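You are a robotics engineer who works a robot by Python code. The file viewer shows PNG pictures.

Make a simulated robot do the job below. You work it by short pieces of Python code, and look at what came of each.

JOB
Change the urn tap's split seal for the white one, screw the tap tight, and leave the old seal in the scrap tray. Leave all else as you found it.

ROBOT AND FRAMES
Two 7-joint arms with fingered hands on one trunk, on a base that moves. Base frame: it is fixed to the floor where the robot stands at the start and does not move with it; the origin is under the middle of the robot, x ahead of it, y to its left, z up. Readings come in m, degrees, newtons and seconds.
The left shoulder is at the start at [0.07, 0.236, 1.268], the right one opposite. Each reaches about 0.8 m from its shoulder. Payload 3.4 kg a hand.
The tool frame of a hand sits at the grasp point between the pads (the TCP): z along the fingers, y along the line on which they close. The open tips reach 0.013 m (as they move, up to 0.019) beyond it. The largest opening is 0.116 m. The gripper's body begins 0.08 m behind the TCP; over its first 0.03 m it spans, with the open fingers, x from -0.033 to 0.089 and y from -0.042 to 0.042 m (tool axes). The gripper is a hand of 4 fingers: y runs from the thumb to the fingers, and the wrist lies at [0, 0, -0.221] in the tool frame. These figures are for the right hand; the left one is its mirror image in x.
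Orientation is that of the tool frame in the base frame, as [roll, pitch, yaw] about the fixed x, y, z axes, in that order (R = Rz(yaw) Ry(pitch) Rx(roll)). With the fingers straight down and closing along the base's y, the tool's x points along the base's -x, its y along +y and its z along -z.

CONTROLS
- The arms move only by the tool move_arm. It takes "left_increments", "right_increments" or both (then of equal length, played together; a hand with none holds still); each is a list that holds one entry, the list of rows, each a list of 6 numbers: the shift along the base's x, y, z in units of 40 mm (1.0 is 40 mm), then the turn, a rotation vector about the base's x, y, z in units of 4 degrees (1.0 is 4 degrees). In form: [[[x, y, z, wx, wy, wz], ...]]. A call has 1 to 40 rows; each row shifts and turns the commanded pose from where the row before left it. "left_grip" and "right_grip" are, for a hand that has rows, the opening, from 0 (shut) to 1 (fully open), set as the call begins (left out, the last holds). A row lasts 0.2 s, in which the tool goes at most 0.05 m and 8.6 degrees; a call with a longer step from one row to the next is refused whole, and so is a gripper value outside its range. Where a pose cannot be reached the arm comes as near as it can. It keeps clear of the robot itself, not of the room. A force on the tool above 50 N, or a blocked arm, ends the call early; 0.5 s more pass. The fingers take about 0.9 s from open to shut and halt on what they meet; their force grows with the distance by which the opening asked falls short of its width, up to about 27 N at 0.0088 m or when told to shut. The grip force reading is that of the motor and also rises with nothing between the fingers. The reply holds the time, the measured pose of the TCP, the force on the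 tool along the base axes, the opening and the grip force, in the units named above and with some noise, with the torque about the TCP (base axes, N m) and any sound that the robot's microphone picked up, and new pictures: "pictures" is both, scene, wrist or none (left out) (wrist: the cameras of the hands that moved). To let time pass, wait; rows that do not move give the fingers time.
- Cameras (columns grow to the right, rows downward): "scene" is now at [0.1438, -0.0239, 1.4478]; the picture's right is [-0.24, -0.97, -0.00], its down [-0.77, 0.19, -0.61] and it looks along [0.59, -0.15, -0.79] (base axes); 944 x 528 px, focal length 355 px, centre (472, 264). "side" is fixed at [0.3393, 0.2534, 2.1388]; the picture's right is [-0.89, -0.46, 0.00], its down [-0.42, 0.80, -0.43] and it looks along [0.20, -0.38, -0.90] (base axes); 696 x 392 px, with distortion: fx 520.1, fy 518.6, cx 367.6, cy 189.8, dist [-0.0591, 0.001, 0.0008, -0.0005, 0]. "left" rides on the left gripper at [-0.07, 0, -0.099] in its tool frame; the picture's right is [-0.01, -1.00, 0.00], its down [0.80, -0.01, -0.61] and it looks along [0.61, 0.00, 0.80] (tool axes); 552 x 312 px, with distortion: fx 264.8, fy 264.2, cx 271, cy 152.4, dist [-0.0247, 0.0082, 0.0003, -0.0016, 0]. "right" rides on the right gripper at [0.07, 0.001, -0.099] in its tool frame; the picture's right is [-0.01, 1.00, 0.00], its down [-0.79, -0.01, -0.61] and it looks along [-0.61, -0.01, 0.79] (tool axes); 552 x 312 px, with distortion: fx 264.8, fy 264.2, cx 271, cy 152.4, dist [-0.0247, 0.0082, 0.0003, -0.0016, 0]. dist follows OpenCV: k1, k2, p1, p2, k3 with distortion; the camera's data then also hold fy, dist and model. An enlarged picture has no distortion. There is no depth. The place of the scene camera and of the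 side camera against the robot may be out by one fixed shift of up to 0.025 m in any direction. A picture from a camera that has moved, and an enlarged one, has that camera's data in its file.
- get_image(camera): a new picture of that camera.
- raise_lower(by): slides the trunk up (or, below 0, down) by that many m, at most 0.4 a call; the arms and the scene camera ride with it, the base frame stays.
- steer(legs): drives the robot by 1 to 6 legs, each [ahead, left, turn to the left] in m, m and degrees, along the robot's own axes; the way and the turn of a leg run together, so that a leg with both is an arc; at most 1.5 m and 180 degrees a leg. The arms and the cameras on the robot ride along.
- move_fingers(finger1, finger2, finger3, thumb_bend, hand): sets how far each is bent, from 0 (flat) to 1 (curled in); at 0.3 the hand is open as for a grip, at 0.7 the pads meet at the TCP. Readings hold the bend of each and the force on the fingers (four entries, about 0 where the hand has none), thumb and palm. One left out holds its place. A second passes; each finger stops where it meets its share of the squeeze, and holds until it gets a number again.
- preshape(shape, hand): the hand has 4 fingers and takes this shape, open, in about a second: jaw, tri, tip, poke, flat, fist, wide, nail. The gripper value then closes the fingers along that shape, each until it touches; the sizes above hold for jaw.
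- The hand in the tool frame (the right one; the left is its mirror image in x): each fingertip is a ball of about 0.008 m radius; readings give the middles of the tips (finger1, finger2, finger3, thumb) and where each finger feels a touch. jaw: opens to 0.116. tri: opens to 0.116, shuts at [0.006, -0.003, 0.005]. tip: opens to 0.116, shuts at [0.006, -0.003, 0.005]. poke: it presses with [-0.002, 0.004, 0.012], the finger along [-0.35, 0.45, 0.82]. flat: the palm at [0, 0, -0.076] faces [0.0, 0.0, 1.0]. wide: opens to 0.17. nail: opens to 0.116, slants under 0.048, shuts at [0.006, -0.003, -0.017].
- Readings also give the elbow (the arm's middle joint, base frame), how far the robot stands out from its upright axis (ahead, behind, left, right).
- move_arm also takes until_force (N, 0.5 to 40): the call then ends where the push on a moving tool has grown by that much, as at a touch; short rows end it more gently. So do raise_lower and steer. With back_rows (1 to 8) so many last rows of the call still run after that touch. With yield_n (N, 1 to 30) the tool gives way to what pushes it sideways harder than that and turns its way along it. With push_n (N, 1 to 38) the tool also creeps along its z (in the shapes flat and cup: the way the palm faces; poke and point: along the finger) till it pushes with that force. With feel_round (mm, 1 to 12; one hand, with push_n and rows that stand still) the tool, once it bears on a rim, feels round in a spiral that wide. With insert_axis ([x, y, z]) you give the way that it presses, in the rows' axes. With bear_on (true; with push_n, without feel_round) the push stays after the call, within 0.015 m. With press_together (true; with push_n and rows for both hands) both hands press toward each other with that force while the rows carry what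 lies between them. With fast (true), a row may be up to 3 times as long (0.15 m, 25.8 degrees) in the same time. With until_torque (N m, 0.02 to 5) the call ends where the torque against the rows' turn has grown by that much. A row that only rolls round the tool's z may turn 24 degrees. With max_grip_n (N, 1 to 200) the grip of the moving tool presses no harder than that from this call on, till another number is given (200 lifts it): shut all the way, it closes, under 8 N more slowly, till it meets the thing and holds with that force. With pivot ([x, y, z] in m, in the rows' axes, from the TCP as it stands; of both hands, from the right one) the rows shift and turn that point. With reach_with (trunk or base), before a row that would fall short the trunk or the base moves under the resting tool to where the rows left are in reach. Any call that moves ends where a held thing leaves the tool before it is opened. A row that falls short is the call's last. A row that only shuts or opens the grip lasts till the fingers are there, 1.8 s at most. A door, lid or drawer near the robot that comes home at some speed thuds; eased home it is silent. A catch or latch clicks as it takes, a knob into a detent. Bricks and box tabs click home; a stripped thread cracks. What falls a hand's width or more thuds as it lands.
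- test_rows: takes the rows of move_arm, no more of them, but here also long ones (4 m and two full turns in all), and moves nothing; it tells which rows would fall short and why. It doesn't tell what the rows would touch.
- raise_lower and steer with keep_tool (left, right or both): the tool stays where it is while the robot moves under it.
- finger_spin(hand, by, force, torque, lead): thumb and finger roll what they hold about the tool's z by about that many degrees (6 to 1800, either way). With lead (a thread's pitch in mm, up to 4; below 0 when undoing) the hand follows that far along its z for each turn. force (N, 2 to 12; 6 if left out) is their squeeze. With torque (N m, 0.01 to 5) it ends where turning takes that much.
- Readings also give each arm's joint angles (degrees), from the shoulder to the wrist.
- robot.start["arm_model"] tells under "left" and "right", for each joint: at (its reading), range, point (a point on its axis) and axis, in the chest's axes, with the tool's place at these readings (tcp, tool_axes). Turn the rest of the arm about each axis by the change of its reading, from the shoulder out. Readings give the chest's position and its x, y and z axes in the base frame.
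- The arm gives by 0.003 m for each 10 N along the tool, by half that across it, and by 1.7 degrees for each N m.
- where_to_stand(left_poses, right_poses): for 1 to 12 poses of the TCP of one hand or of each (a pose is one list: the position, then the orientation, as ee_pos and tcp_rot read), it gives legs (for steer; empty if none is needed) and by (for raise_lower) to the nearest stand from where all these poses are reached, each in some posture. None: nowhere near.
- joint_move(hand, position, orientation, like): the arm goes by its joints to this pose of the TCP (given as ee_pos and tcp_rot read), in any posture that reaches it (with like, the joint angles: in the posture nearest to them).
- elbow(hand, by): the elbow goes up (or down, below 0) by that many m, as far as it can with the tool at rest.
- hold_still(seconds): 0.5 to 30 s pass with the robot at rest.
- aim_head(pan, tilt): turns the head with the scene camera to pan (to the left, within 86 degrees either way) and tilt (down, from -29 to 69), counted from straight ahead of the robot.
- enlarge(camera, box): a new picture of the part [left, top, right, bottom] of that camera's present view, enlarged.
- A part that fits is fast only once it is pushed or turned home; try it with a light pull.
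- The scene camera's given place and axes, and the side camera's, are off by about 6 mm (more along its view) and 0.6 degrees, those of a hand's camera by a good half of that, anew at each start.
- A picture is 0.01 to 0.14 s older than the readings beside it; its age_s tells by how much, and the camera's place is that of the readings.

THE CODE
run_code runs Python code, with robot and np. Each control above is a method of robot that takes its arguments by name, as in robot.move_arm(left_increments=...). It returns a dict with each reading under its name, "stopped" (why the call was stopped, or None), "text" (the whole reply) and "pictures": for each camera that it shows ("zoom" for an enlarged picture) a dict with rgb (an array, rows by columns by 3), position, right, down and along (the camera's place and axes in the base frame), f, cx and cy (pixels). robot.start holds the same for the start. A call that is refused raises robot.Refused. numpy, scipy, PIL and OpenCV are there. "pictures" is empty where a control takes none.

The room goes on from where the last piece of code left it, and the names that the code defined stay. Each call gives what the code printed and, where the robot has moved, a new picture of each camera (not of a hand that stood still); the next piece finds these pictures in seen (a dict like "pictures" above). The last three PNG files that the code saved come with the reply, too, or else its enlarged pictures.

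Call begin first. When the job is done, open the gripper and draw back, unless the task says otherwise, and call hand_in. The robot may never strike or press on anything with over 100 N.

Request:
begin()

```text
The code runs in /workdir/runs/start0.
t: 0.0
left_ee_pos: [0.4669, 0.0119, 1.2063]
left_tcp_rot: [179.9, -0.1, 179.9]
left_ft_force: [0.3, 0.7, 0.8]
left_moment: [0.04, -0.02, -0.04]
left_grip_width: 0.1161
left_grip_force: 0.2
left_shape: jaw
left_bend: [0.3, 0.3, 0.3, 0.3]
left_finger forces: [0.1, 0.1, 0.0, 0.0, 0.0, 0.1]
left_fingertips: [[-0.0189, 0.0654, 0.0051], [0.0197, 0.066, 0.0051], [0.0188, -0.0668, 0.0048], [-0.0192, -0.0661, 0.0048]]
left_joint angles: [102.6, 13.1, -77.2, 79.1, -80.4, 107.4, -21.2]
left_elbow: [0.3386, 0.2695, 1.3339]
right_ee_pos: [0.2944, -0.2885, 1.205]
right_tcp_rot: [179.8, -0.1, 179.9]
right_ft_force: [0.3, 0.3, -0.3]
right_moment: [-0.01, 0.03, -0.01]
right_grip_width: 0.116
right_grip_force: 0.1
right_shape: jaw
right_bend: [0.3, 0.3, 0.3, 0.3]
right_finger forces: [0.0, 0.0, 0.0, 0.1, 0.0, 0.0]
right_fingertips: [[0.0193, 0.0655, 0.0053], [-0.019, 0.0662, 0.0056], [-0.0187, -0.0662, 0.0046], [0.0193, -0.0655, 0.0047]]
right_joint angles: [21.5, 129.6, 4.0, 134.5, -44.0, 83.1, 125.2]
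right_elbow: [0.0325, -0.446, 1.4426]
trunk travel left (down, up): [-0.775, 0.165]
robot x, y, heading: [0.0006, -0.0002, -0.1]
stands out: [0.563, 0.263, 0.338, 0.524]
chest position: [0.0017, -0.0003, 1.268]
chest axes: [[1.0, 0.0, -0.0021], [0.0, 1.0, 0.0011], [0.0021, -0.0011, 1.0]]
head pan, tilt: [-13.9, 52.5]
at 0 s; pictures: scene, right, left, side
```

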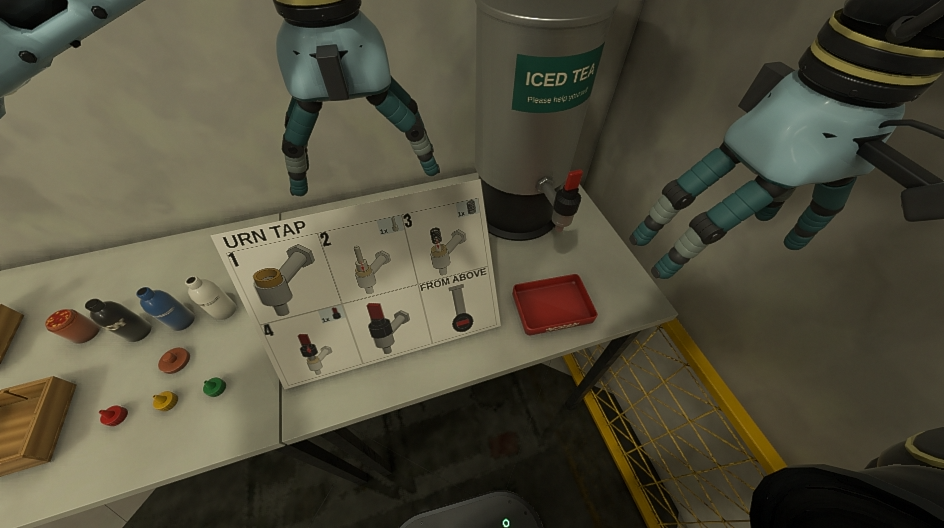

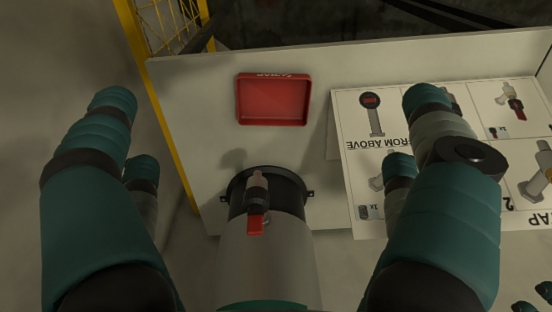

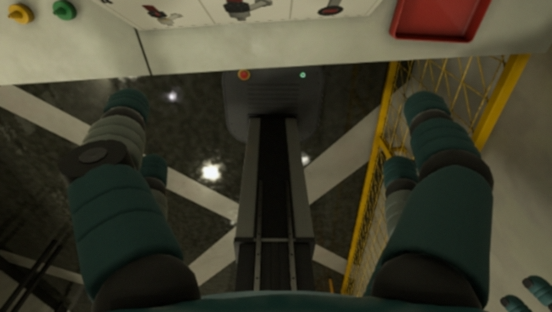

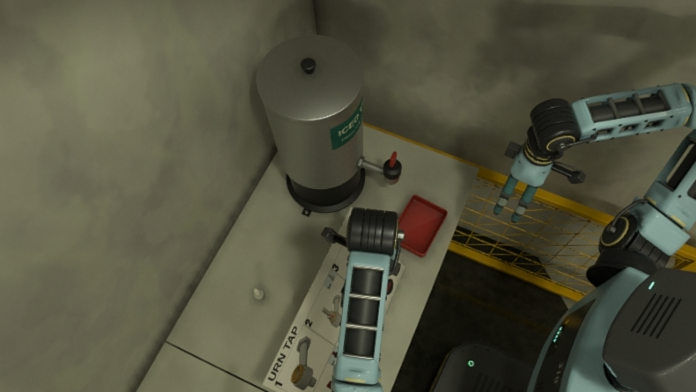

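```python
print(robot.start.keys())
from PIL import Image
def save(p,name):
    Image.fromarray(np.asarray(p['rgb']).astype(np.uint8)).save(name)
r=robot.enlarge(camera='scene',box=[205,170,515,395]); save(r['pictures']['zoom'],'card.png')
r=robot.enlarge(camera='scene',box=[510,150,630,250]); save(r['pictures']['zoom'],'tap.png')
r=robot.enlarge(camera='side',box=[220,260,300,320]); save(r['pictures']['zoom'],'seal.png')
print({k:(v if k!='rgb' else v.shape) for k,v in r['pictures']['zoom'].items()})
print(robot.start['arm_model'])
```

```text
dict_keys(['stopped', 'text', 't', 'left_ee_pos', 'left_tcp_rot', 'left_ft_force', 'left_moment', 'left_grip_width', 'left_grip_force', 'left_shape', 'left_bend', 'left_finger forces', 'left_fingertips', 'left_joint angles', 'left_elbow', 'right_ee_pos', 'right_tcp_rot', 'right_ft_force', 'right_moment', 'right_grip_width', 'right_grip_force', 'right_shape', 'right_bend', 'right_finger forces', 'right_fingertips', 'right_joint angles', 'right_elbow', 'trunk travel left (down, up)', 'robot x, y, heading', 'stands out', 'chest position', 'chest axes', 'head pan, tilt', 'pictures', 'arm_model'])
{'position': array([0.3393, 0.2534, 2.1388]), 'right': array([-0.8859, -0.4638,  0.    ]), 'down': array([-0.4186,  0.7995, -0.4308]), 'along': array([ 0.1998, -0.3816, -0.9025]), 'f': 3320.2, 'cx': 1038.7, 'cy': -450.5, 'age_s': 0.062, 'rgb': (390, 696, 3)}
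{'left': {'at': [102.64, 13.13, -77.21, 79.12, -80.44, 107.42, -21.16], 'range': [[-66.0, 170.0], [-23.0, 147.0], [-147.0, 147.0], [2.0, 144.0], [-164.0, 164.0], [-115.0, 115.0], [-172.0, 172.0]], 'point': [[0.0673, 0.1705, 0.0001], [0.0673, 0.2374, 0.0], [0.1452, 0.2561, 0.0176], [0.3319, 0.2724, 0.0664], [0.3911, 0.1976, 0.1003], [0.4619, 0.014, 0.1625], [0.4621, 0.0139, 0.1075]], 'axis': [[0.0, -1.0, 0.0011], [-0.221, 0.001, 0.9753], [-0.9498, -0.2274, -0.2149], [0.2645, -0.2165, -0.9398], [-0.3434, 0.8894, -0.3016], [0.9326, 0.361, 0.0026], [-0.0033, 0.0013, 1.0]], 'slides': [False, False, False, False, False, False, False], 'tcp': [0.4627, 0.0137, -0.0589], 'tool_axes': [[-1.0, 0.0, -0.0033], [0.0, 1.0, -0.0013], [0.0033, -0.0013, -1.0]]}, 'right': {'at': [21.53, 129.64, 3.98, 134.55, -44.0, 83.07, 125.16], 'range': [[-66.0, 170.0], [-23.0, 147.0], [-147.0, 147.0], [2.0, 144.0], [-164.0, 164.0], [-115.0, 115.0], [-172.0, 172.0]], 'point': [[0.0673, -0.1679, 0.0004], [0.0673, -0.2348, 0.0005], [0.048, -0.2979, 0.0492], [0.0289, -0.4439, 0.1748], [0.1212, -0.4032, 0.1838], [0.2888, -0.2853, 0.1593], [0.2889, -0.2853, 0.1043]], 'axis': [[0.0, -1.0, 0.0011], [-0.9294, -0.0004, -0.369], [-0.2354, -0.7695, 0.5937], [-0.348, 0.6371, 0.6877], [0.8119, 0.5716, -0.1187], [-0.576, 0.8175, -0.0027], [0.0031, -0.0011, -1.0]], 'slides': [False, False, False, False, False, False, False], 'tcp': [0.2895, -0.2855, -0.0621], 'tool_axes': [[-1.0, -0.0002, -0.0031], [-0.0002, 1.0, -0.0011], [0.0031, -0.0011, -1.0]]}}
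at 0 s; pictures: card.png, tap.png, seal.png
```

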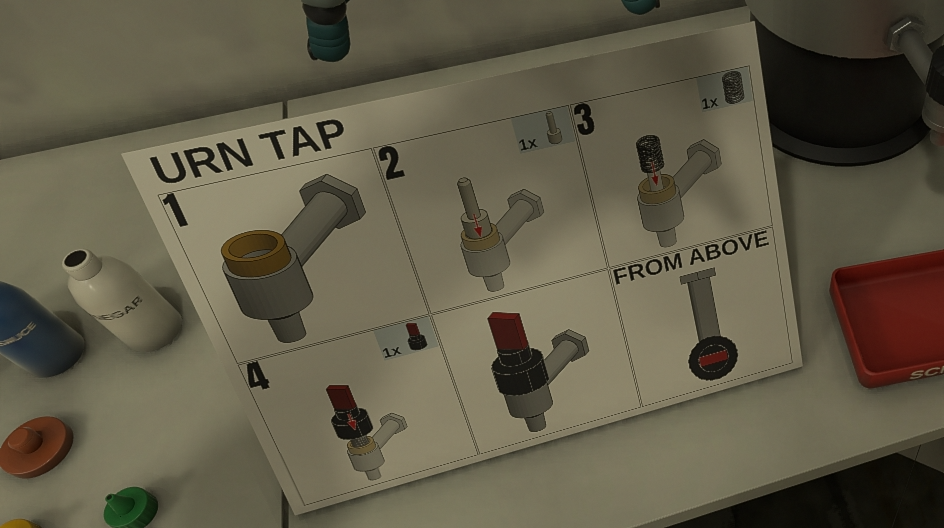

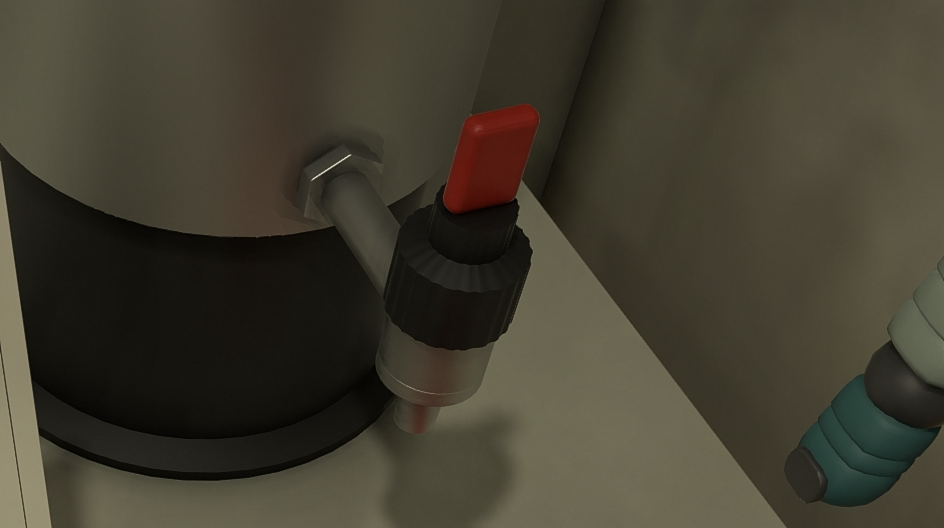

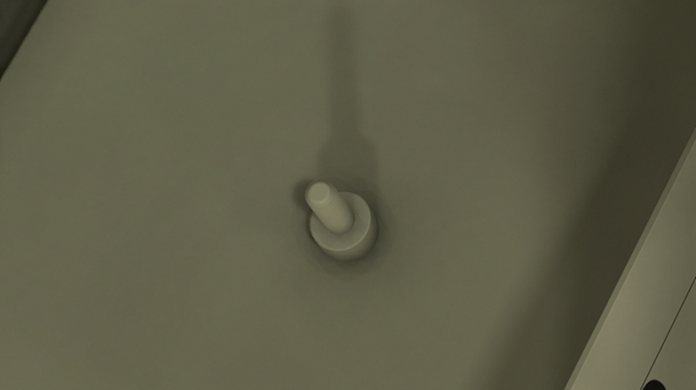

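```python
r=robot.enlarge(camera='scene',box=[320,195,500,296]); save(r['pictures']['zoom'],'card.png')
r=robot.enlarge(camera='scene',box=[260,265,500,390]); save(r['pictures']['zoom'],'card2.png')
r=robot.enlarge(camera='side',box=[240,20,480,260]); save(r['pictures']['zoom'],'urn.png')
for k,p in robot.start['pictures'].items():
    print(k,{a:(v if a!='rgb' else v.shape) for a,v in p.items()})
```

```text
scene {'position': array([ 0.1438, -0.0239,  1.4478]), 'right': array([-2.398e-01, -9.708e-01, -5.000e-04]), 'down': array([-0.7716,  0.1909, -0.6068]), 'along': array([ 0.5892, -0.1451, -0.7949]), 'f': 354.7, 'cx': 472.0, 'cy': 264.0, 'age_s': 0.037, 'rgb': (528, 944, 3)}
right {'position': array([ 0.2242, -0.2872,  1.3032]), 'right': array([ 8.6e-03,  1.0e+00, -5.0e-04]), 'down': array([ 0.7952, -0.0064,  0.6063]), 'along': array([ 0.6063, -0.0056, -0.7953]), 'f': 264.8, 'cx': 271.0, 'cy': 152.4, 'fy': 264.2, 'dist': array([-0.0247,  0.0082,  0.0003, -0.0016,  0.    ]), 'model': 'radial', 'age_s': 0.037, 'rgb': (312, 552, 3)}
left {'position': array([0.5393, 0.0103, 1.3054]), 'right': array([ 1.05e-02, -1.00e+00, -1.00e-04]), 'down': array([-0.7951, -0.0085,  0.6065]), 'along': array([-0.6065, -0.0062, -0.7951]), 'f': 264.8, 'cx': 271.0, 'cy': 152.4, 'fy': 264.2, 'dist': array([-0.0247,  0.0082,  0.0003, -0.0016,  0.    ]), 'model': 'radial', 'age_s': 0.027, 'rgb': (312, 552, 3)}
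side {'position': array([0.3393, 0.2534, 2.1388]), 'right': array([-0.8859, -0.4638,  0.    ]), 'down': array([-0.4186,  0.7995, -0.4308]), 'along': array([ 0.1998, -0.3816, -0.9025]), 'f': 520.1, 'cx': 367.6, 'cy': 189.8, 'fy': 518.6, 'dist': array([-0.0591,  0.001 ,  0.0008, -0.0005,  0.    ]), 'model': 'radial', 'age_s': 0.062, 'rgb': (392, 696, 3)}
at 0 s; pictures: card.png, card2.png, urn.png
```

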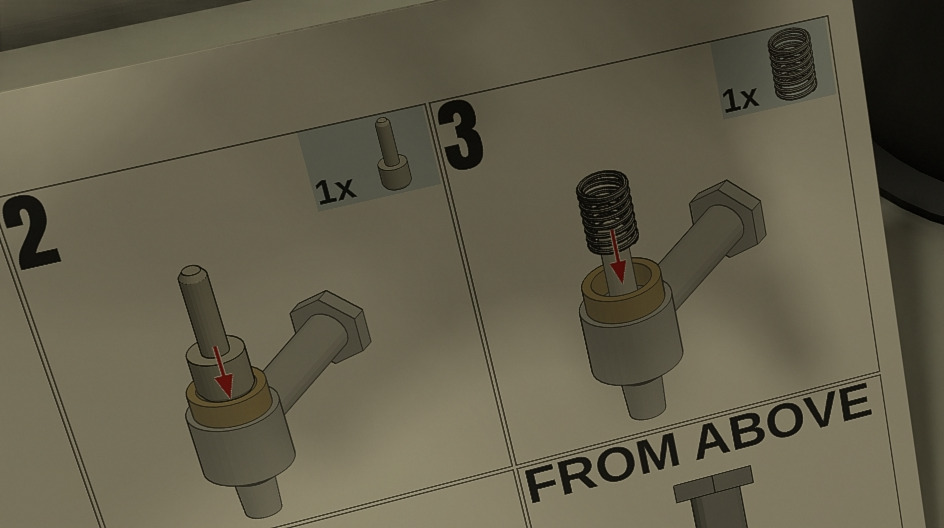

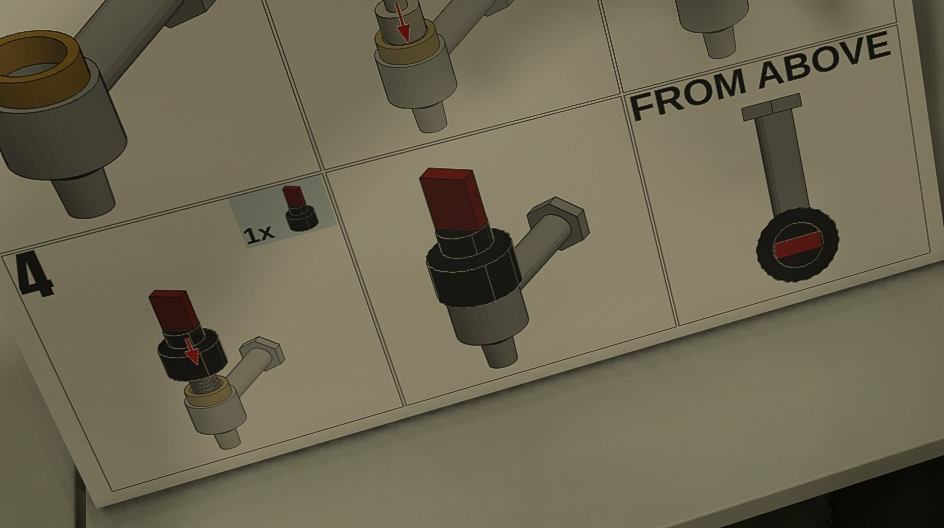

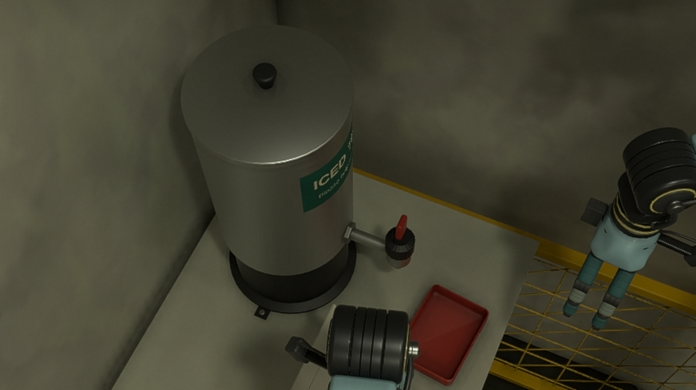

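```python
import cv2
from scipy.spatial.transform import Rotation as Rot
np.set_printoptions(precision=4,suppress=True,linewidth=160)
def ray(p,u,v):
    fx=p['f']; fy=p.get('fy',fx)
    if 'dist' in p and p['dist'] is not None:
        K=np.array([[fx,0,p['cx']],[0,fy,p['cy']],[0,0,1.]])
        x,y=cv2.undistortPoints(np.array([[[u,v]]],float),K,np.array(p['dist'],float))[0,0]
    else:
        x=(u-p['cx'])/fx;y=(v-p['cy'])/fy
    d=np.array(p['along'])+x*np.array(p['right'])+y*np.array(p['down'])
    return np.array(p['position'],float),d/np.linalg.norm(d)
def proj(p,X):
    d=np.array(X,float)-p['position']
    x=d@p['right']/(d@p['along']);y=d@p['down']/(d@p['along'])
    fx=p['f']; fy=p.get('fy',fx)
    if 'dist' in p and p['dist'] is not None:
        k1,k2,p1,p2,k3=p['dist'];r2=x*x+y*y
        s=1+k1*r2+k2*r2*r2+k3*r2**3
        x,y=x*s+2*p1*x*y+p2*(r2+2*x*x),y*s+p1*(r2+2*y*y)+2*p2*x*y
    return np.array([p['cx']+fx*x,p['cy']+fy*y])
def tri(obs):
    A=np.zeros((3,3));b=np.zeros(3);rs=[]
    for p,u,v in obs:
        o,d=ray(p,u,v);M=np.eye(3)-np.outer(d,d);A+=M;b+=M@o;rs.append((o,d))
    X=np.linalg.solve(A,b)
    return X,[round(float(np.linalg.norm(np.cross(X-o,d))),4) for o,d in rs]
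def onz(p,u,v,z):
    o,d=ray(p,u,v);return o+d*(z-o[2])/d[2]
S=robot.start['pictures']
sc,ri,le,si=S['scene'],S['right'],S['left'],S['side']
print('handle top',tri([(sc,574,171),(ri,255,234),(si,394,153)]))
print('spout',tri([(sc,562.5,229),(ri,257,172)]))
print('nut',tri([(sc,545,186),(si,360,163)]))
print('tray corner near right',tri([(sc,597,319),(ri,236,73),(si,447,210)]))
print('tray corner near left',tri([(sc,526,334),(ri,311,74),(si,425,257)]))
print('tray corner far right',tri([(sc,581,274),(ri,237,125),(si,415,194)]))
print('table corner',tri([(sc,678,315),(ri,146,59),(si,478,167)]))
print('card top right',tri([(sc,478,179),(ri,354,239)]))
print('card bottom right',tri([(sc,501,327),(ri,331,89)]))
r=robot.enlarge(camera='right',box=[200,140,320,250]); save(r['pictures']['zoom'],'tap.png');z1=r['pictures']['zoom']
r=robot.enlarge(camera='side',box=[340,135,430,200]); save(r['pictures']['zoom'],'tap2.png');z2=r['pictures']['zoom']
```

```text
handle top (array([ 0.5696, -0.3126,  1.0638]), [0.0089, 0.006, 0.0044])
spout (array([ 0.5727, -0.3183,  0.9177]), [0.0052, 0.0052])
nut (array([ 0.6487, -0.2977,  0.9766]), [0.0015, 0.0015])
tray corner near right (array([ 0.4107, -0.3522,  0.8159]), [0.0073, 0.005, 0.0024])
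tray corner near left (array([ 0.413 , -0.2055,  0.8104]), [0.0101, 0.007, 0.0081])
tray corner far right (array([ 0.51  , -0.3539,  0.835 ]), [0.0055, 0.0061, 0.0072])
table corner (array([ 0.3848, -0.5209,  0.8079]), [0.0056, 0.0041, 0.0023])
card top right (array([ 0.6165, -0.1509,  1.0417]), [0.0057, 0.0057])
card bottom right (array([ 0.4573, -0.1637,  0.7854]), [0.0035, 0.0035])
at 0 s; pictures: tap.png, tap2.png
```

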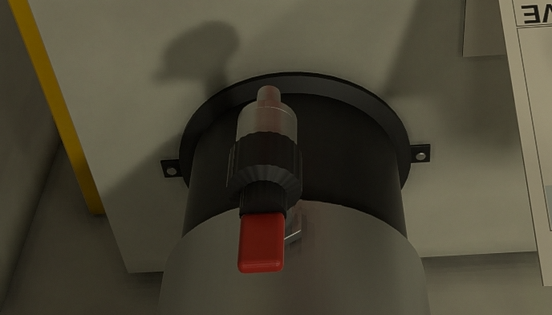

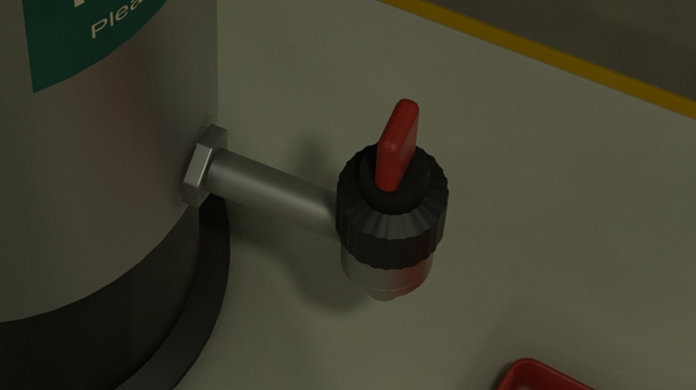

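```python
print('seal',onz(si,259.5,295,0.81))
print('urn knob', ray(si,308,65))
r=robot.aim_head(pan=40,tilt=40); save(r['pictures']['scene'],'a.png'); scL=r['pictures']['scene']
r=robot.aim_head(pan=-30,tilt=20); save(r['pictures']['scene'],'b.png'); scU=r['pictures']['scene']
r=robot.aim_head(pan=-25,tilt=45); scT=r['pictures']['scene']
print(r['text'])
```

```text
seal [0.7411 0.0898 0.81  ]
urn knob (array([0.3393, 0.2534, 2.1388]), array([ 0.3892, -0.5038, -0.7712]))
t: 4.7
left_ee_pos: [0.4672, 0.012, 1.2062]
left_tcp_rot: [179.8, -0.1, 179.9]
left_ft_force: [-0.2, -1.1, -0.3]
left_moment: [-0.02, -0.02, 0.01]
left_grip_width: 0.1161
left_grip_force: 0.3
left_shape: jaw
left_bend: [0.3, 0.3, 0.3, 0.3]
left_finger forces: [0.1, 0.0, 0.0, 0.1, 0.1, 0.1]
left_fingertips: [[-0.0189, 0.0654, 0.0051], [0.0197, 0.066, 0.0051], [0.0188, -0.0668, 0.0048], [-0.0192, -0.0661, 0.0048]]
left_joint angles: [102.6, 13.1, -77.2, 79.0, -80.4, 107.5, -21.3]
left_elbow: [0.3386, 0.2695, 1.3339]
right_ee_pos: [0.2944, -0.2883, 1.2047]
right_tcp_rot: [179.8, -0.1, 179.9]
right_ft_force: [-0.5, 0.0, -0.2]
right_moment: [0.0, -0.01, -0.01]
right_grip_width: 0.116
right_grip_force: 0.0
right_shape: jaw
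right_bend: [0.3, 0.3, 0.3, 0.3]
right_finger forces: [0.1, 0.0, 0.0, 0.0, 0.0, 0.0]
right_fingertips: [[0.0193, 0.0655, 0.0053], [-0.019, 0.0662, 0.0056], [-0.0187, -0.0662, 0.0046], [0.0193, -0.0655, 0.0047]]
right_joint angles: [21.4, 129.6, 4.0, 134.5, -44.0, 83.0, 125.2]
right_elbow: [0.0336, -0.4427, 1.4437]
trunk travel left (down, up): [-0.775, 0.165]
robot x, y, heading: [0.0006, -0.0002, -0.1]
stands out: [0.564, 0.263, 0.338, 0.524]
chest position: [0.0017, -0.0003, 1.268]
chest axes: [[1.0, 0.0, -0.0021], [0.0, 1.0, 0.0011], [0.0021, -0.0011, 1.0]]
head pan, tilt: [-24.9, 44.9]
at 5 s; pictures: scene, side, a.png, b.png
```

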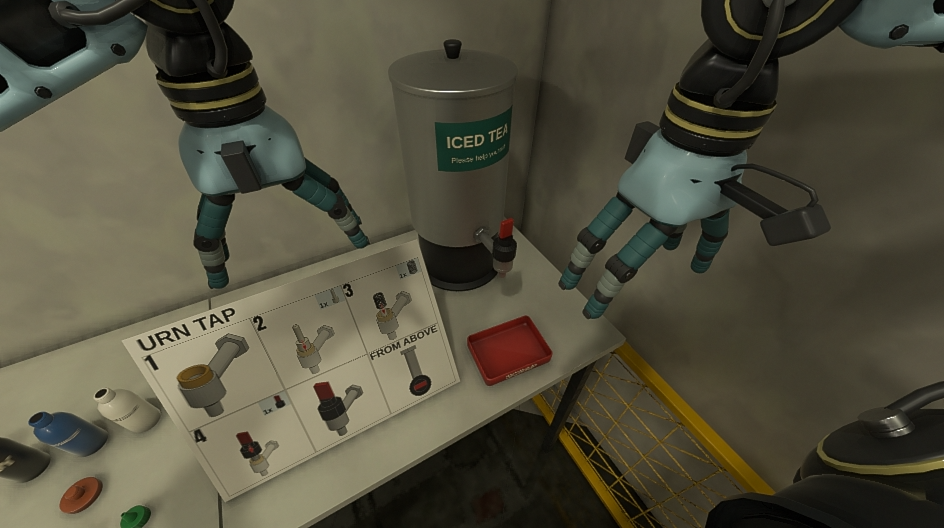

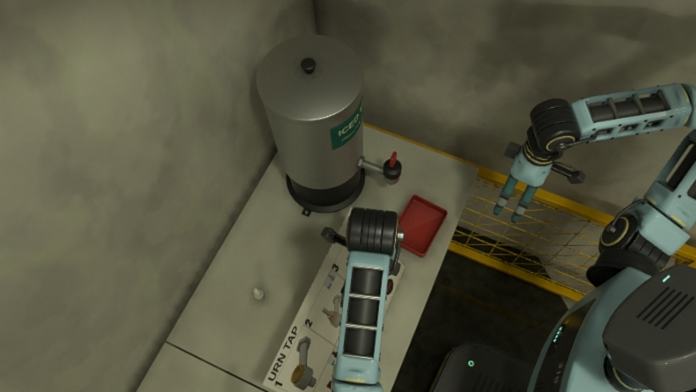

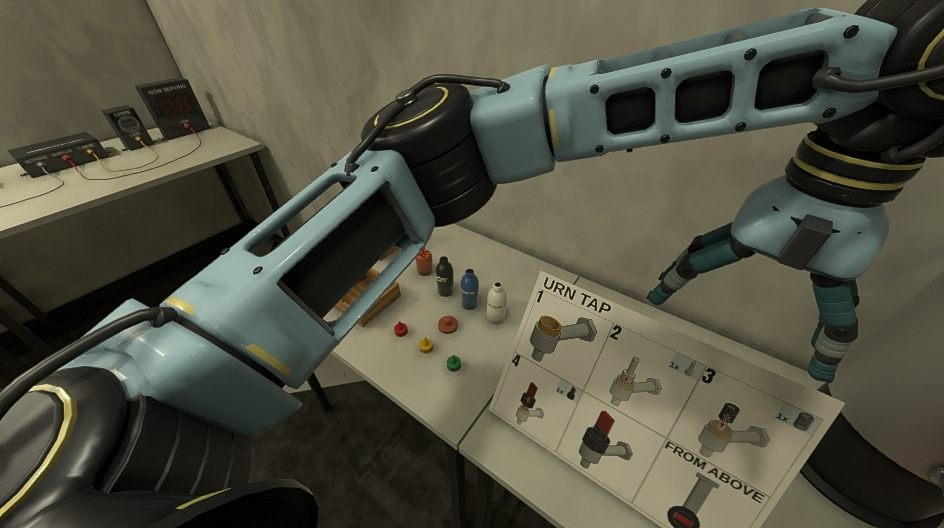

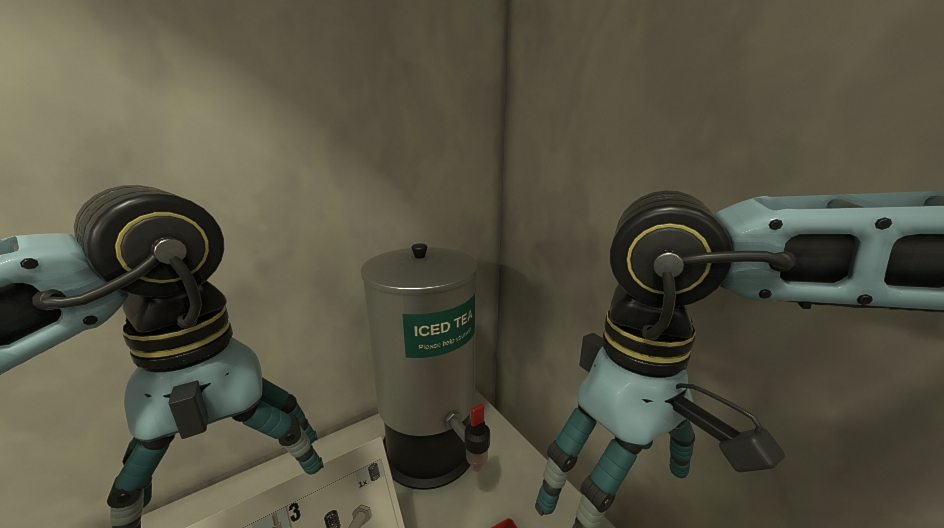

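```python
print('knob',tri([(si,308,65),(scT,452,46),(scU,419,247)]))
print('corner wall', tri([(si,316,20),(scT,545,90)]))
print('card TL',tri([(sc,211,234),(scT,122,340),(scL,541,271)]))
ST=dict(robot.start)
def upd(r):
    global ST
    if 'right_ee_pos' in r: ST=r
    return r
def pose(h):
    return np.array(ST[h+'_ee_pos'],float),Rot.from_euler('xyz',ST[h+'_tcp_rot'],degrees=True)
def Rdown(yaw=0,):
    # fingers down; yaw 0 = start orientation, positive = anticlockwise from above
    return Rot.from_euler('xyz',[180,0,180+yaw],degrees=True)
def mkrows(p0,R0,p1,R1,step=0.03,astep=6.0,nmin=1):
    dp=np.array(p1)-p0; rv=(R1*R0.inv()).as_rotvec(degrees=True)
    n=int(max(nmin,np.ceil(np.linalg.norm(dp)/step),np.ceil(np.linalg.norm(rv)/astep)))
    return [list(map(float,np.r_[dp/n/0.04,rv/n/4]))]*n
def brief(r,hs=('left','right')):
    s='t=%.1f stop=%s'%(r['t'],r['stopped'])
    for h in hs:
        s+='\n %s p=%s rot=%s F=%s M=%s w=%s gf=%s q=%s elb=%s'%(h,r[h+'_ee_pos'],r[h+'_tcp_rot'],r[h+'_ft_force'],r[h+'_moment'],r[h+'_grip_width'],r[h+'_grip_force'],r[h+'_joint angles'],r[h+'_elbow'])
    ex=[l for l in r['text'].split('\n') if not l.startswith(('left_','right_','t:','trunk travel','robot x','stands out','chest ','head pan'))]
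    if ex: s+='\n  '+' | '.join(ex)
    print(s)
def mv(h,rows,grip=None,quiet=False,**kw):
    a={h+'_increments':[rows]}
    if grip is not None: a[h+'_grip']=float(grip)
    r=upd(robot.move_arm(**a,**kw))
    if not quiet: brief(r,(h,))
    return r
def goto(h,p=None,R=None,step=0.03,astep=6.0,grip=None,quiet=False,**kw):
    p0,R0=pose(h)
    if p is None:p=p0
    if R is None:R=R0
    rows=mkrows(p0,R0,np.array(p,float),R,step,astep)
    while rows:
        r=mv(h,rows[:40],grip=grip,quiet=quiet,**kw); rows=rows[40:]
        if r['stopped']:break
    return r
def test(h,way):
    p0,R0=pose(h);rows=[]
    for p,R in way:
        rows+=mkrows(p0,R0,np.array(p,float),R,0.1,20);p0,R0=np.array(p,float),R
    r=robot.test_rows(**{h+'_increments':[rows]});print(len(rows),r['text'])
def img(cam,name=None):
    p=robot.get_image(camera=cam)['pictures'][cam]
    if name: save(p,name)
    return p
def zoom(cam,box,name=None):
    p=robot.enlarge(camera=cam,box=[int(round(b)) for b in box])['pictures']['zoom']
    if name: save(p,name)
    return p
def zoomat(cam,X,half=46,name=None):
    p=img(cam);u,v=proj(p,X);H,W=p['rgb'].shape[:2]
    hw=half;hh=half*H/W
    u=min(max(u,hw),W-hw);v=min(max(v,hh),H-hh)
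    return zoom(cam,[u-hw,v-hh,u+hw,v+hh],name)
upd(r)
test('right',[([0.46,-0.31,1.08],Rdown(0))])
```

```text
knob (array([ 0.7603, -0.2935,  1.3056]), [0.0022, 0.0034, 0.0047])
corner wall (array([ 0.8917, -0.5581,  1.145 ]), [0.0252, 0.0252])
card TL (array([0.6267, 0.2997, 1.0121]), [0.0029, 0.0003, 0.0029])
3 every row is in reach
right fingertips at the last pose, as now bent (base frame): [[0.44, -0.243, 1.075], [0.478, -0.242, 1.075], [0.478, -0.374, 1.075], [0.44, -0.375, 1.075]]
at 5 s; pictures: scene, side
```

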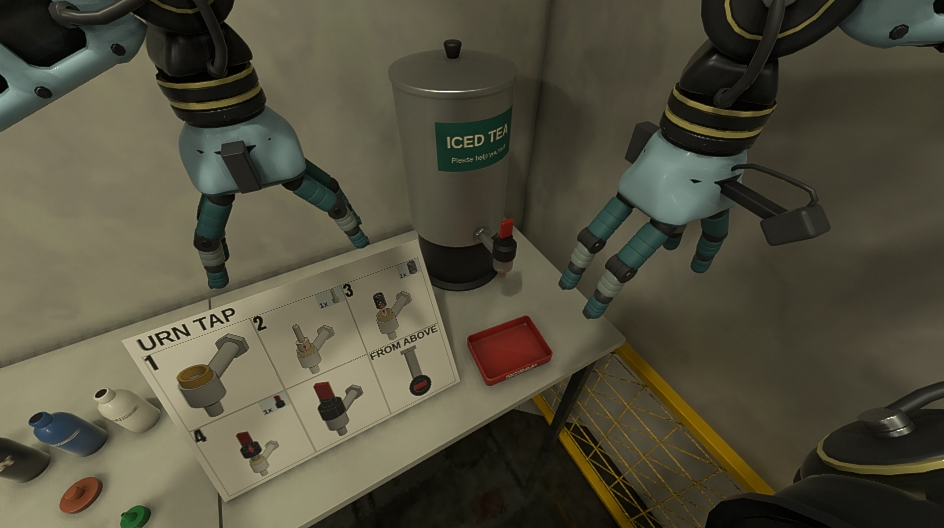

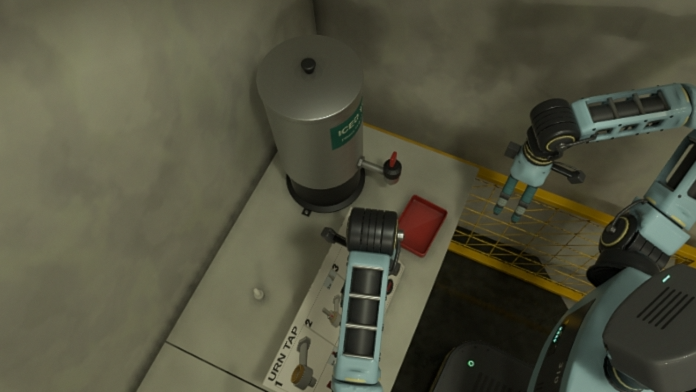

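```python
def bearing(p,u,v):
    o,d=ray(p,u,v);return o[:2],d[:2]/np.linalg.norm(d[:2])
def tri2(obs):
    A=np.zeros((2,2));b=np.zeros(2);rs=[]
    for p,u,v in obs:
        o,d=bearing(p,u,v);M=np.eye(2)-np.outer(d,d);A+=M;b+=M@o;rs.append((o,d))
    X=np.linalg.solve(A,b);return X,[round(float((X-o)[0]*d[1]-(X-o)[1]*d[0]),4) for o,d in rs]
print(tri2([(si,314,5),(si,316,30),(scT,551,20),(scT,527,200),(scU,503,100),(scU,498,380)]))
print('table back edge',onz(si,275,152,.81),onz(si,168,342,.81),onz(sc,0,268,.81))
print('table right edge',onz(si,365,125,.81),onz(si,478,167,.81))
print('table front edge',onz(sc,282,443,.81),onz(sc,678,315,.81),onz(sc,0,528,.81))
for z in (0.6,0.7,0.8):
    print(z,onz(si,600,213,z),onz(si,490,172,z),onz(sc,770,460,z),onz(sc,680,325,z),onz(ri,122,5,z),onz(ri,190,200,z))
z=zoom('side',[400,150,696,392],'a.png')
```

```text
(array([ 0.9694, -0.6286]), [-0.0014, 0.0017, -0.003, -0.0022, 0.007, -0.0022])
table back edge [ 0.9319 -0.2917  0.81  ] [0.8806 0.3003 0.81  ] [0.86   0.8908 0.81  ]
table right edge [ 0.7411 -0.4971  0.81  ] [ 0.3839 -0.5222  0.81  ]
table front edge [0.334  0.2491 0.81  ] [ 0.3888 -0.5164  0.81  ] [0.3148 0.6359 0.81  ]
0.6 [-0.028  -0.6737  0.6   ] [ 0.3479 -0.6459  0.6   ] [ 0.1148 -0.6652  0.6   ] [ 0.4415 -0.6662  0.6   ] [ 0.3186 -0.6396  0.6   ] [ 0.9904 -0.6082  0.6   ]
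0.7 [-0.0042 -0.6134  0.7   ] [ 0.3473 -0.5874  0.7   ] [ 0.1182 -0.5896  0.7   ] [ 0.4064 -0.5905  0.7   ] [ 0.3052 -0.5895  0.7   ] [ 0.8815 -0.5626  0.7   ]
0.8 [ 0.0197 -0.5532  0.8   ] [ 0.3468 -0.529   0.8   ] [ 0.1217 -0.5139  0.8   ] [ 0.3713 -0.5147  0.8   ] [ 0.2918 -0.5394  0.8   ] [ 0.7725 -0.5169  0.8   ]
at 5 s; pictures: a.png
```

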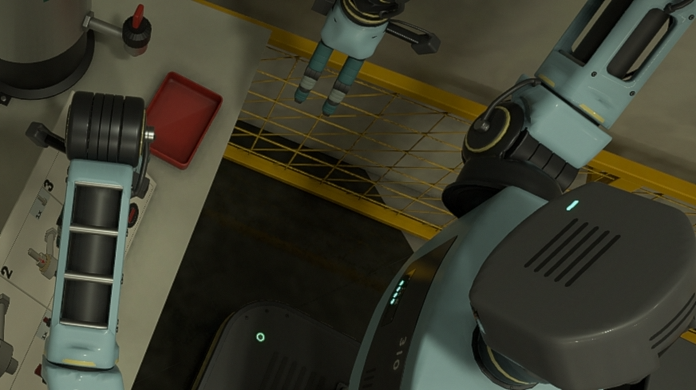

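```python
r=goto('right',[0.45,-0.31,1.06],Rdown(0))
V=[]
V.append(zoomat('right',[0.57,-0.31,1.0],110,'a.png'))
```

```text
t=7.7 stop=None
 right p=[0.4494, -0.3093, 1.0584] rot=[-179.8, 0.3, -180.0] F=[-0.3, 0.1, 0.7] M=[0.01, -0.01, 0.01] w=0.116 gf=0.0 q=[-32.5, 134.9, 18.2, 109.2, -58.8, 59.7, 121.0] elb=[0.199, -0.4216, 1.4235]
  right joints allow a turn about the tool's z of: [60.0, -300.0]
at 8 s; pictures: scene, right, side, a.png
```

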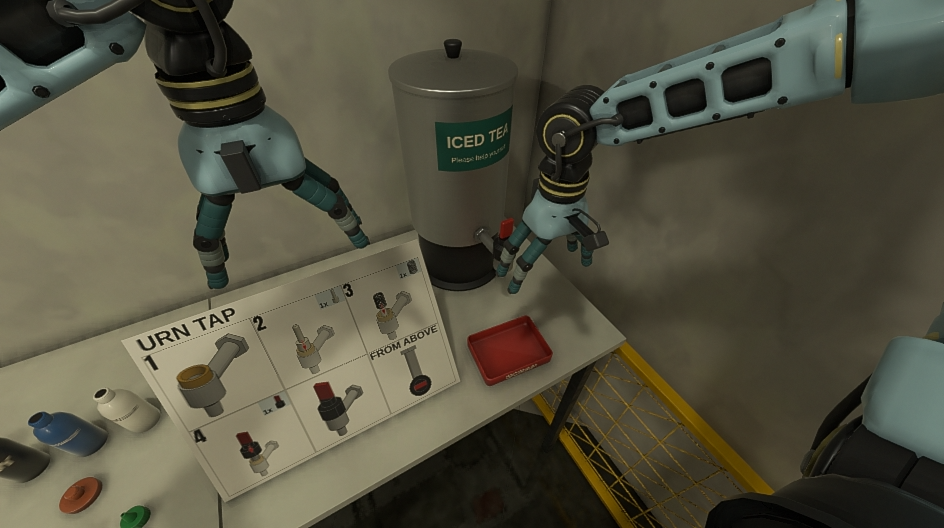

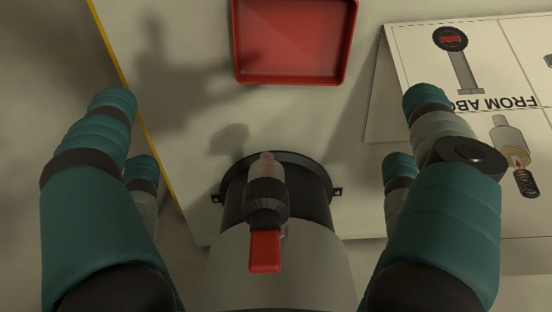

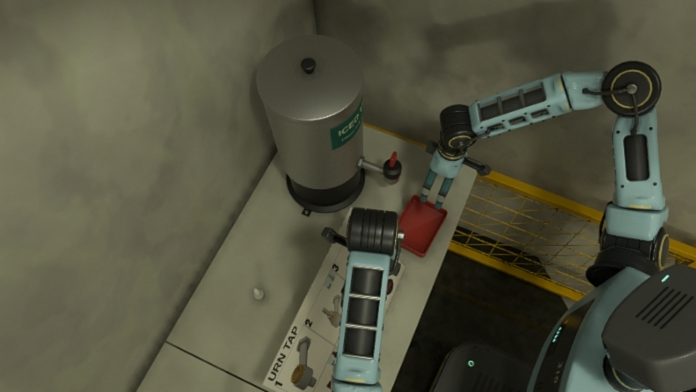

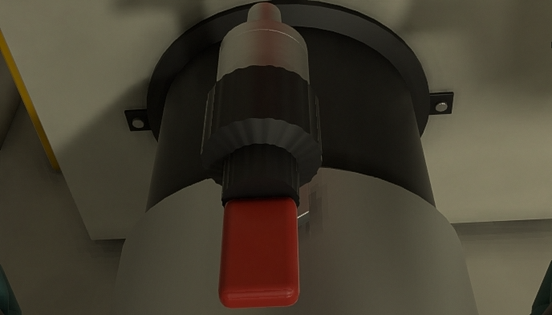

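```python
def P(x,y,z,yaw): 
    return [x,y,z]+[float(a) for a in Rdown(yaw).as_euler('xyz',degrees=True)]
rp=[P(.57,-.31,1.0,0),P(.57,-.31,1.13,0),P(.46,-.28,.87,0),P(.5,-.43,.84,0),P(.74,.09,.85,0),P(.74,.09,1.1,0)]
print(robot.where_to_stand(right_poses=rp)['text'])
lp=[P(.57,-.31,1.0,120),P(.57,-.31,1.13,120),P(.46,-.28,.87,120),P(.74,.09,.85,120),P(.74,.09,1.1,120)]
print(robot.where_to_stand(left_poses=lp,right_poses=rp[:2])['text'])
print(robot.where_to_stand(left_poses=lp[3:],right_poses=rp[:4])['text'])
```

```text
legs: [[0.15, 0.0, 0.0], [0.0, 0.0, 60.0]]
by: 0.0
legs: [[0.225, -0.15, 0.0], [0.0, 0.0, -15.0]]
by: 0.0
legs: [[0.225, -0.075, 0.0], [0.0, 0.0, -15.0]]
by: 0.0
at 8 s; pictures: scene, side
```

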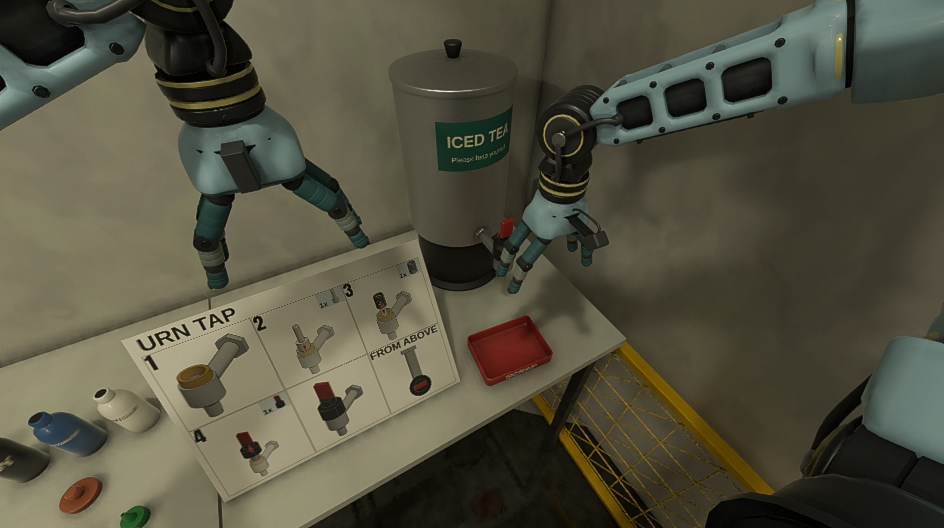

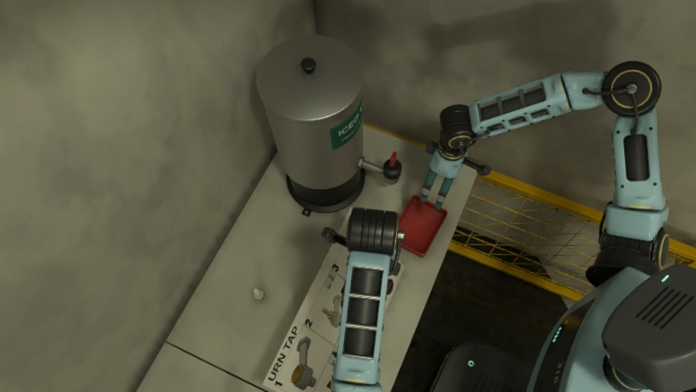

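```python
r=upd(robot.aim_head(pan=5,tilt=69)); scD=r['pictures']['scene']
z=zoom('scene',[250,200,700,452],'a.png'); zD=z
pl=img('left')
a=np.clip((pl['rgb']/255.)**0.55*255,0,255).astype(np.uint8); Image.fromarray(a).resize((1104,624)).save('b.png')
a=np.clip((z['rgb']/255.)**0.5*255,0,255).astype(np.uint8); Image.fromarray(a).save('a.png')
```

```text
at 9 s; pictures: scene, side, b.png, a.png
```

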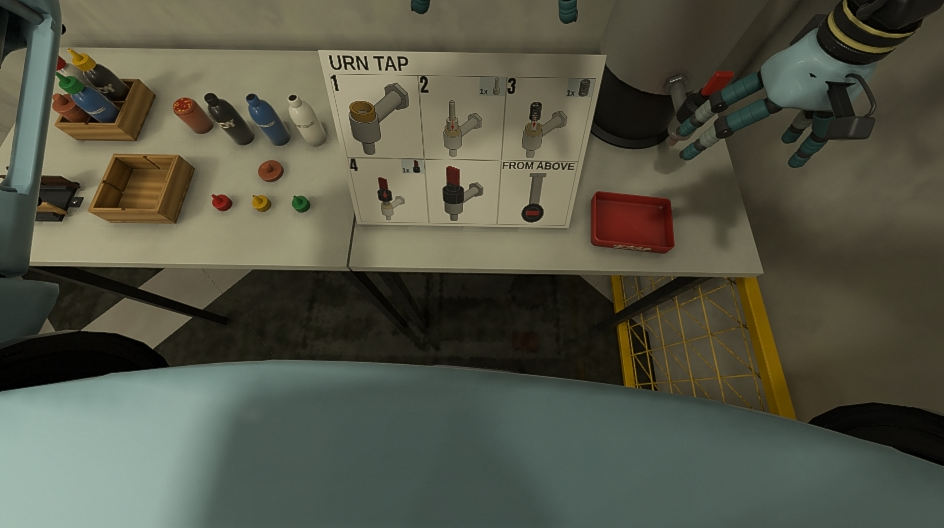

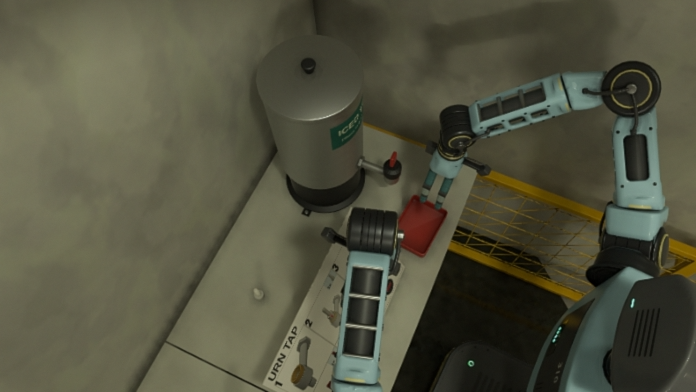

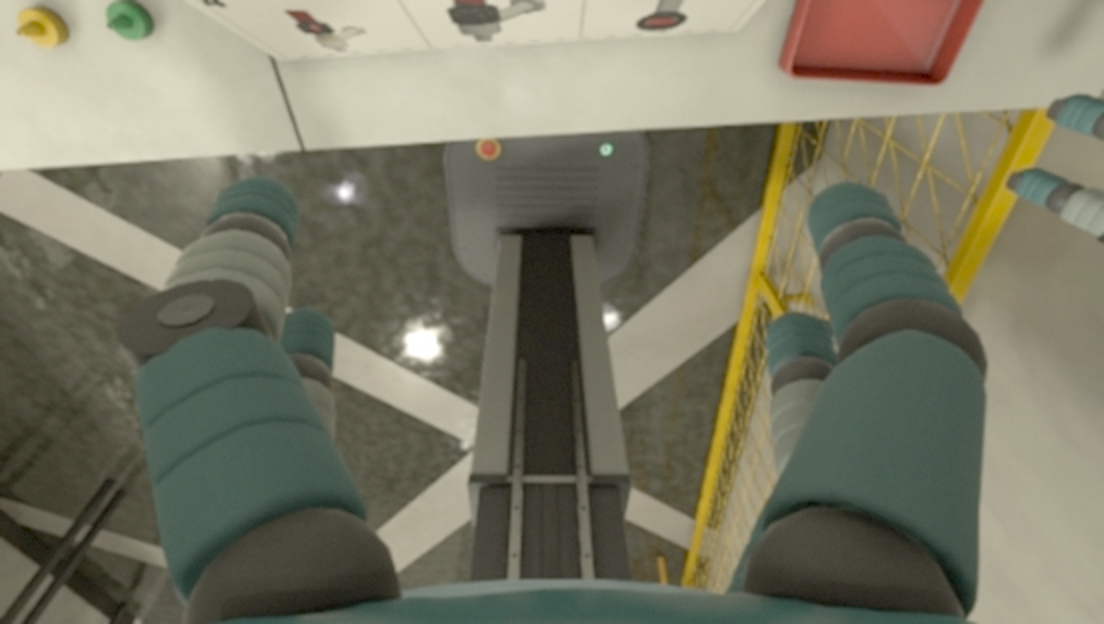

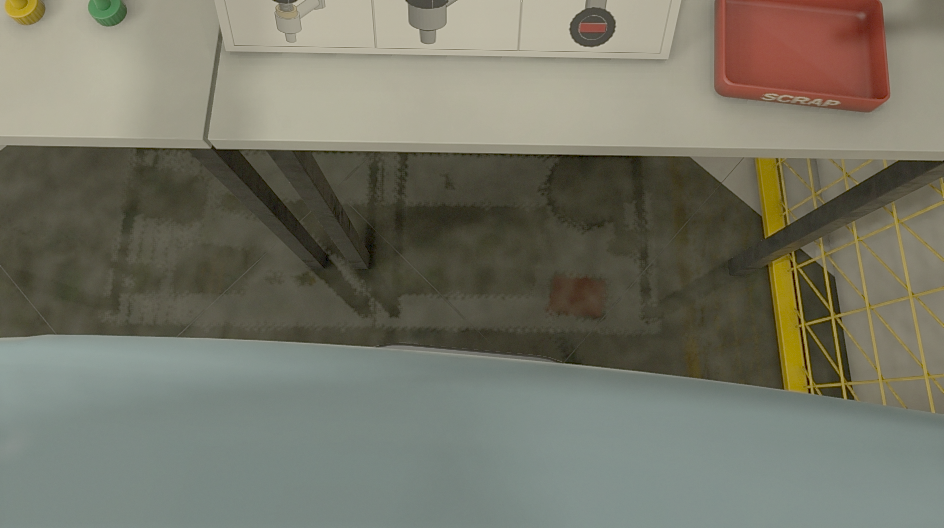

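```python
print('legs',onz(zD,325,267,0),onz(zD,365,267,0),onz(zD,732,272,0))
for z in (0.15,0.25,0.33):
    print(z,'base',onz(pl,222,85,z),onz(pl,325,85,z),onz(sc,490,492,z),onz(sc,402,526,z),onz(sc,545,524,z),onz(si,455,346,z))
print('led',tri([(pl,303,74.5),(sc,506,523),(si,471,363.5)]))
print('column',onz(pl,250,117,0.25),onz(pl,297,117,0.25))
```

```text
legs [0.3741 0.2997 0.    ] [0.3808 0.223  0.    ] [ 0.4319 -0.4793  0.    ]
0.15 base [0.0453 0.2319 0.15  ] [ 0.051  -0.2425  0.15  ] [ 0.2326 -0.1024  0.15  ] [0.2133 0.1719 0.15  ] [ 0.1168 -0.2385  0.15  ] [ 0.191  -0.1657  0.15  ]
0.25 base [0.0881 0.2127 0.25  ] [ 0.0933 -0.2206  0.25  ] [ 0.2257 -0.0963  0.25  ] [0.208  0.1568 0.25  ] [ 0.1189 -0.2219  0.25  ] [ 0.1984 -0.1447  0.25  ]
0.33 base [0.1223 0.1973 0.33  ] [ 0.1271 -0.2031  0.33  ] [ 0.2203 -0.0915  0.33  ] [0.2037 0.1447 0.33  ] [ 0.1206 -0.2087  0.33  ] [ 0.2044 -0.1278  0.33  ]
led (array([ 0.1372, -0.1188,  0.2567]), [0.0055, 0.0093, 0.0131])
column [-0.0649  0.1007  0.25  ] [-0.0624 -0.1133  0.25  ]
at 9 s; pictures: none, as the robot has not moved
```

```python
print('wall foot',onz(zD,833,280,0),onz(zD,850,395,0))
print('fence foot',onz(zD,765,165,0.08),onz(zD,795,385,0.08))
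AM=robot.start['arm_model']
def fk(h,q,st=None):
    st=st or ST
    m=AM[h];pts=np.array(m['point']+[m['tcp']],float);ax=np.array(m['axis'],float);T=np.array(m['tool_axes'],float)
    for i in range(7):
        R=Rot.from_rotvec(ax[i]/np.linalg.norm(ax[i])*np.radians(q[i]-m['at'][i]))
        pts[i+1:]=pts[i]+R.apply(pts[i+1:]-pts[i]);ax[i+1:]=R.apply(ax[i+1:]) if i<6 else ax[i+1:];T=R.apply(T)
    C=np.array(st['chest axes']);c=np.array(st['chest position'])
    return c+pts@C,T@C
for h in ('left','right'):
    pts,T=fk(h,ST[h+'_joint angles']);print(h,pts,ST[h+'_ee_pos'],ST[h+'_elbow'])
test('right',[([0.30,-0.25,1.08],Rdown(0))])
test('left',[([0.45,0.2,1.2],Rdown(0))])
```

```text
wall foot [ 0.4332 -0.6707  0.    ] [ 0.2261 -0.6824  0.    ]
fence foot [ 0.6257 -0.5235  0.08  ] [ 0.2285 -0.5516  0.08  ]
left [[0.0713 0.1693 1.2674]
 [0.0713 0.2362 1.2673]
 [0.1492 0.2548 1.2848]
 [0.336  0.271  1.3333]
 [0.3952 0.196  1.367 ]
 [0.4657 0.0122 1.4289]
 [0.4658 0.0123 1.3739]
 [0.4659 0.0125 1.2075]] [0.467, 0.0119, 1.2063] [0.3386, 0.2695, 1.3339]
right [[ 0.0713 -0.1691  1.2673]
 [ 0.0713 -0.236   1.2674]
 [ 0.1026 -0.2941  1.3161]
 [ 0.2017 -0.4233  1.4206]
 [ 0.2928 -0.3973  1.3848]
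 [ 0.446  -0.306   1.281 ]
 [ 0.4462 -0.3062  1.226 ]
 [ 0.4471 -0.307   1.0596]] [0.4495, -0.3089, 1.0583] [0.2022, -0.4242, 1.4237]
2 every row is in reach
right fingertips at the last pose, as now bent (base frame): [[0.28, -0.184, 1.077], [0.318, -0.183, 1.077], [0.318, -0.315, 1.077], [0.28, -0.316, 1.077]]
2 every row is in reach
left fingertips at the last pose, as now bent (base frame): [[0.468, 0.267, 1.196], [0.43, 0.267, 1.196], [0.431, 0.135, 1.197], [0.469, 0.135, 1.197]]
at 9 s; pictures: scene, side
```

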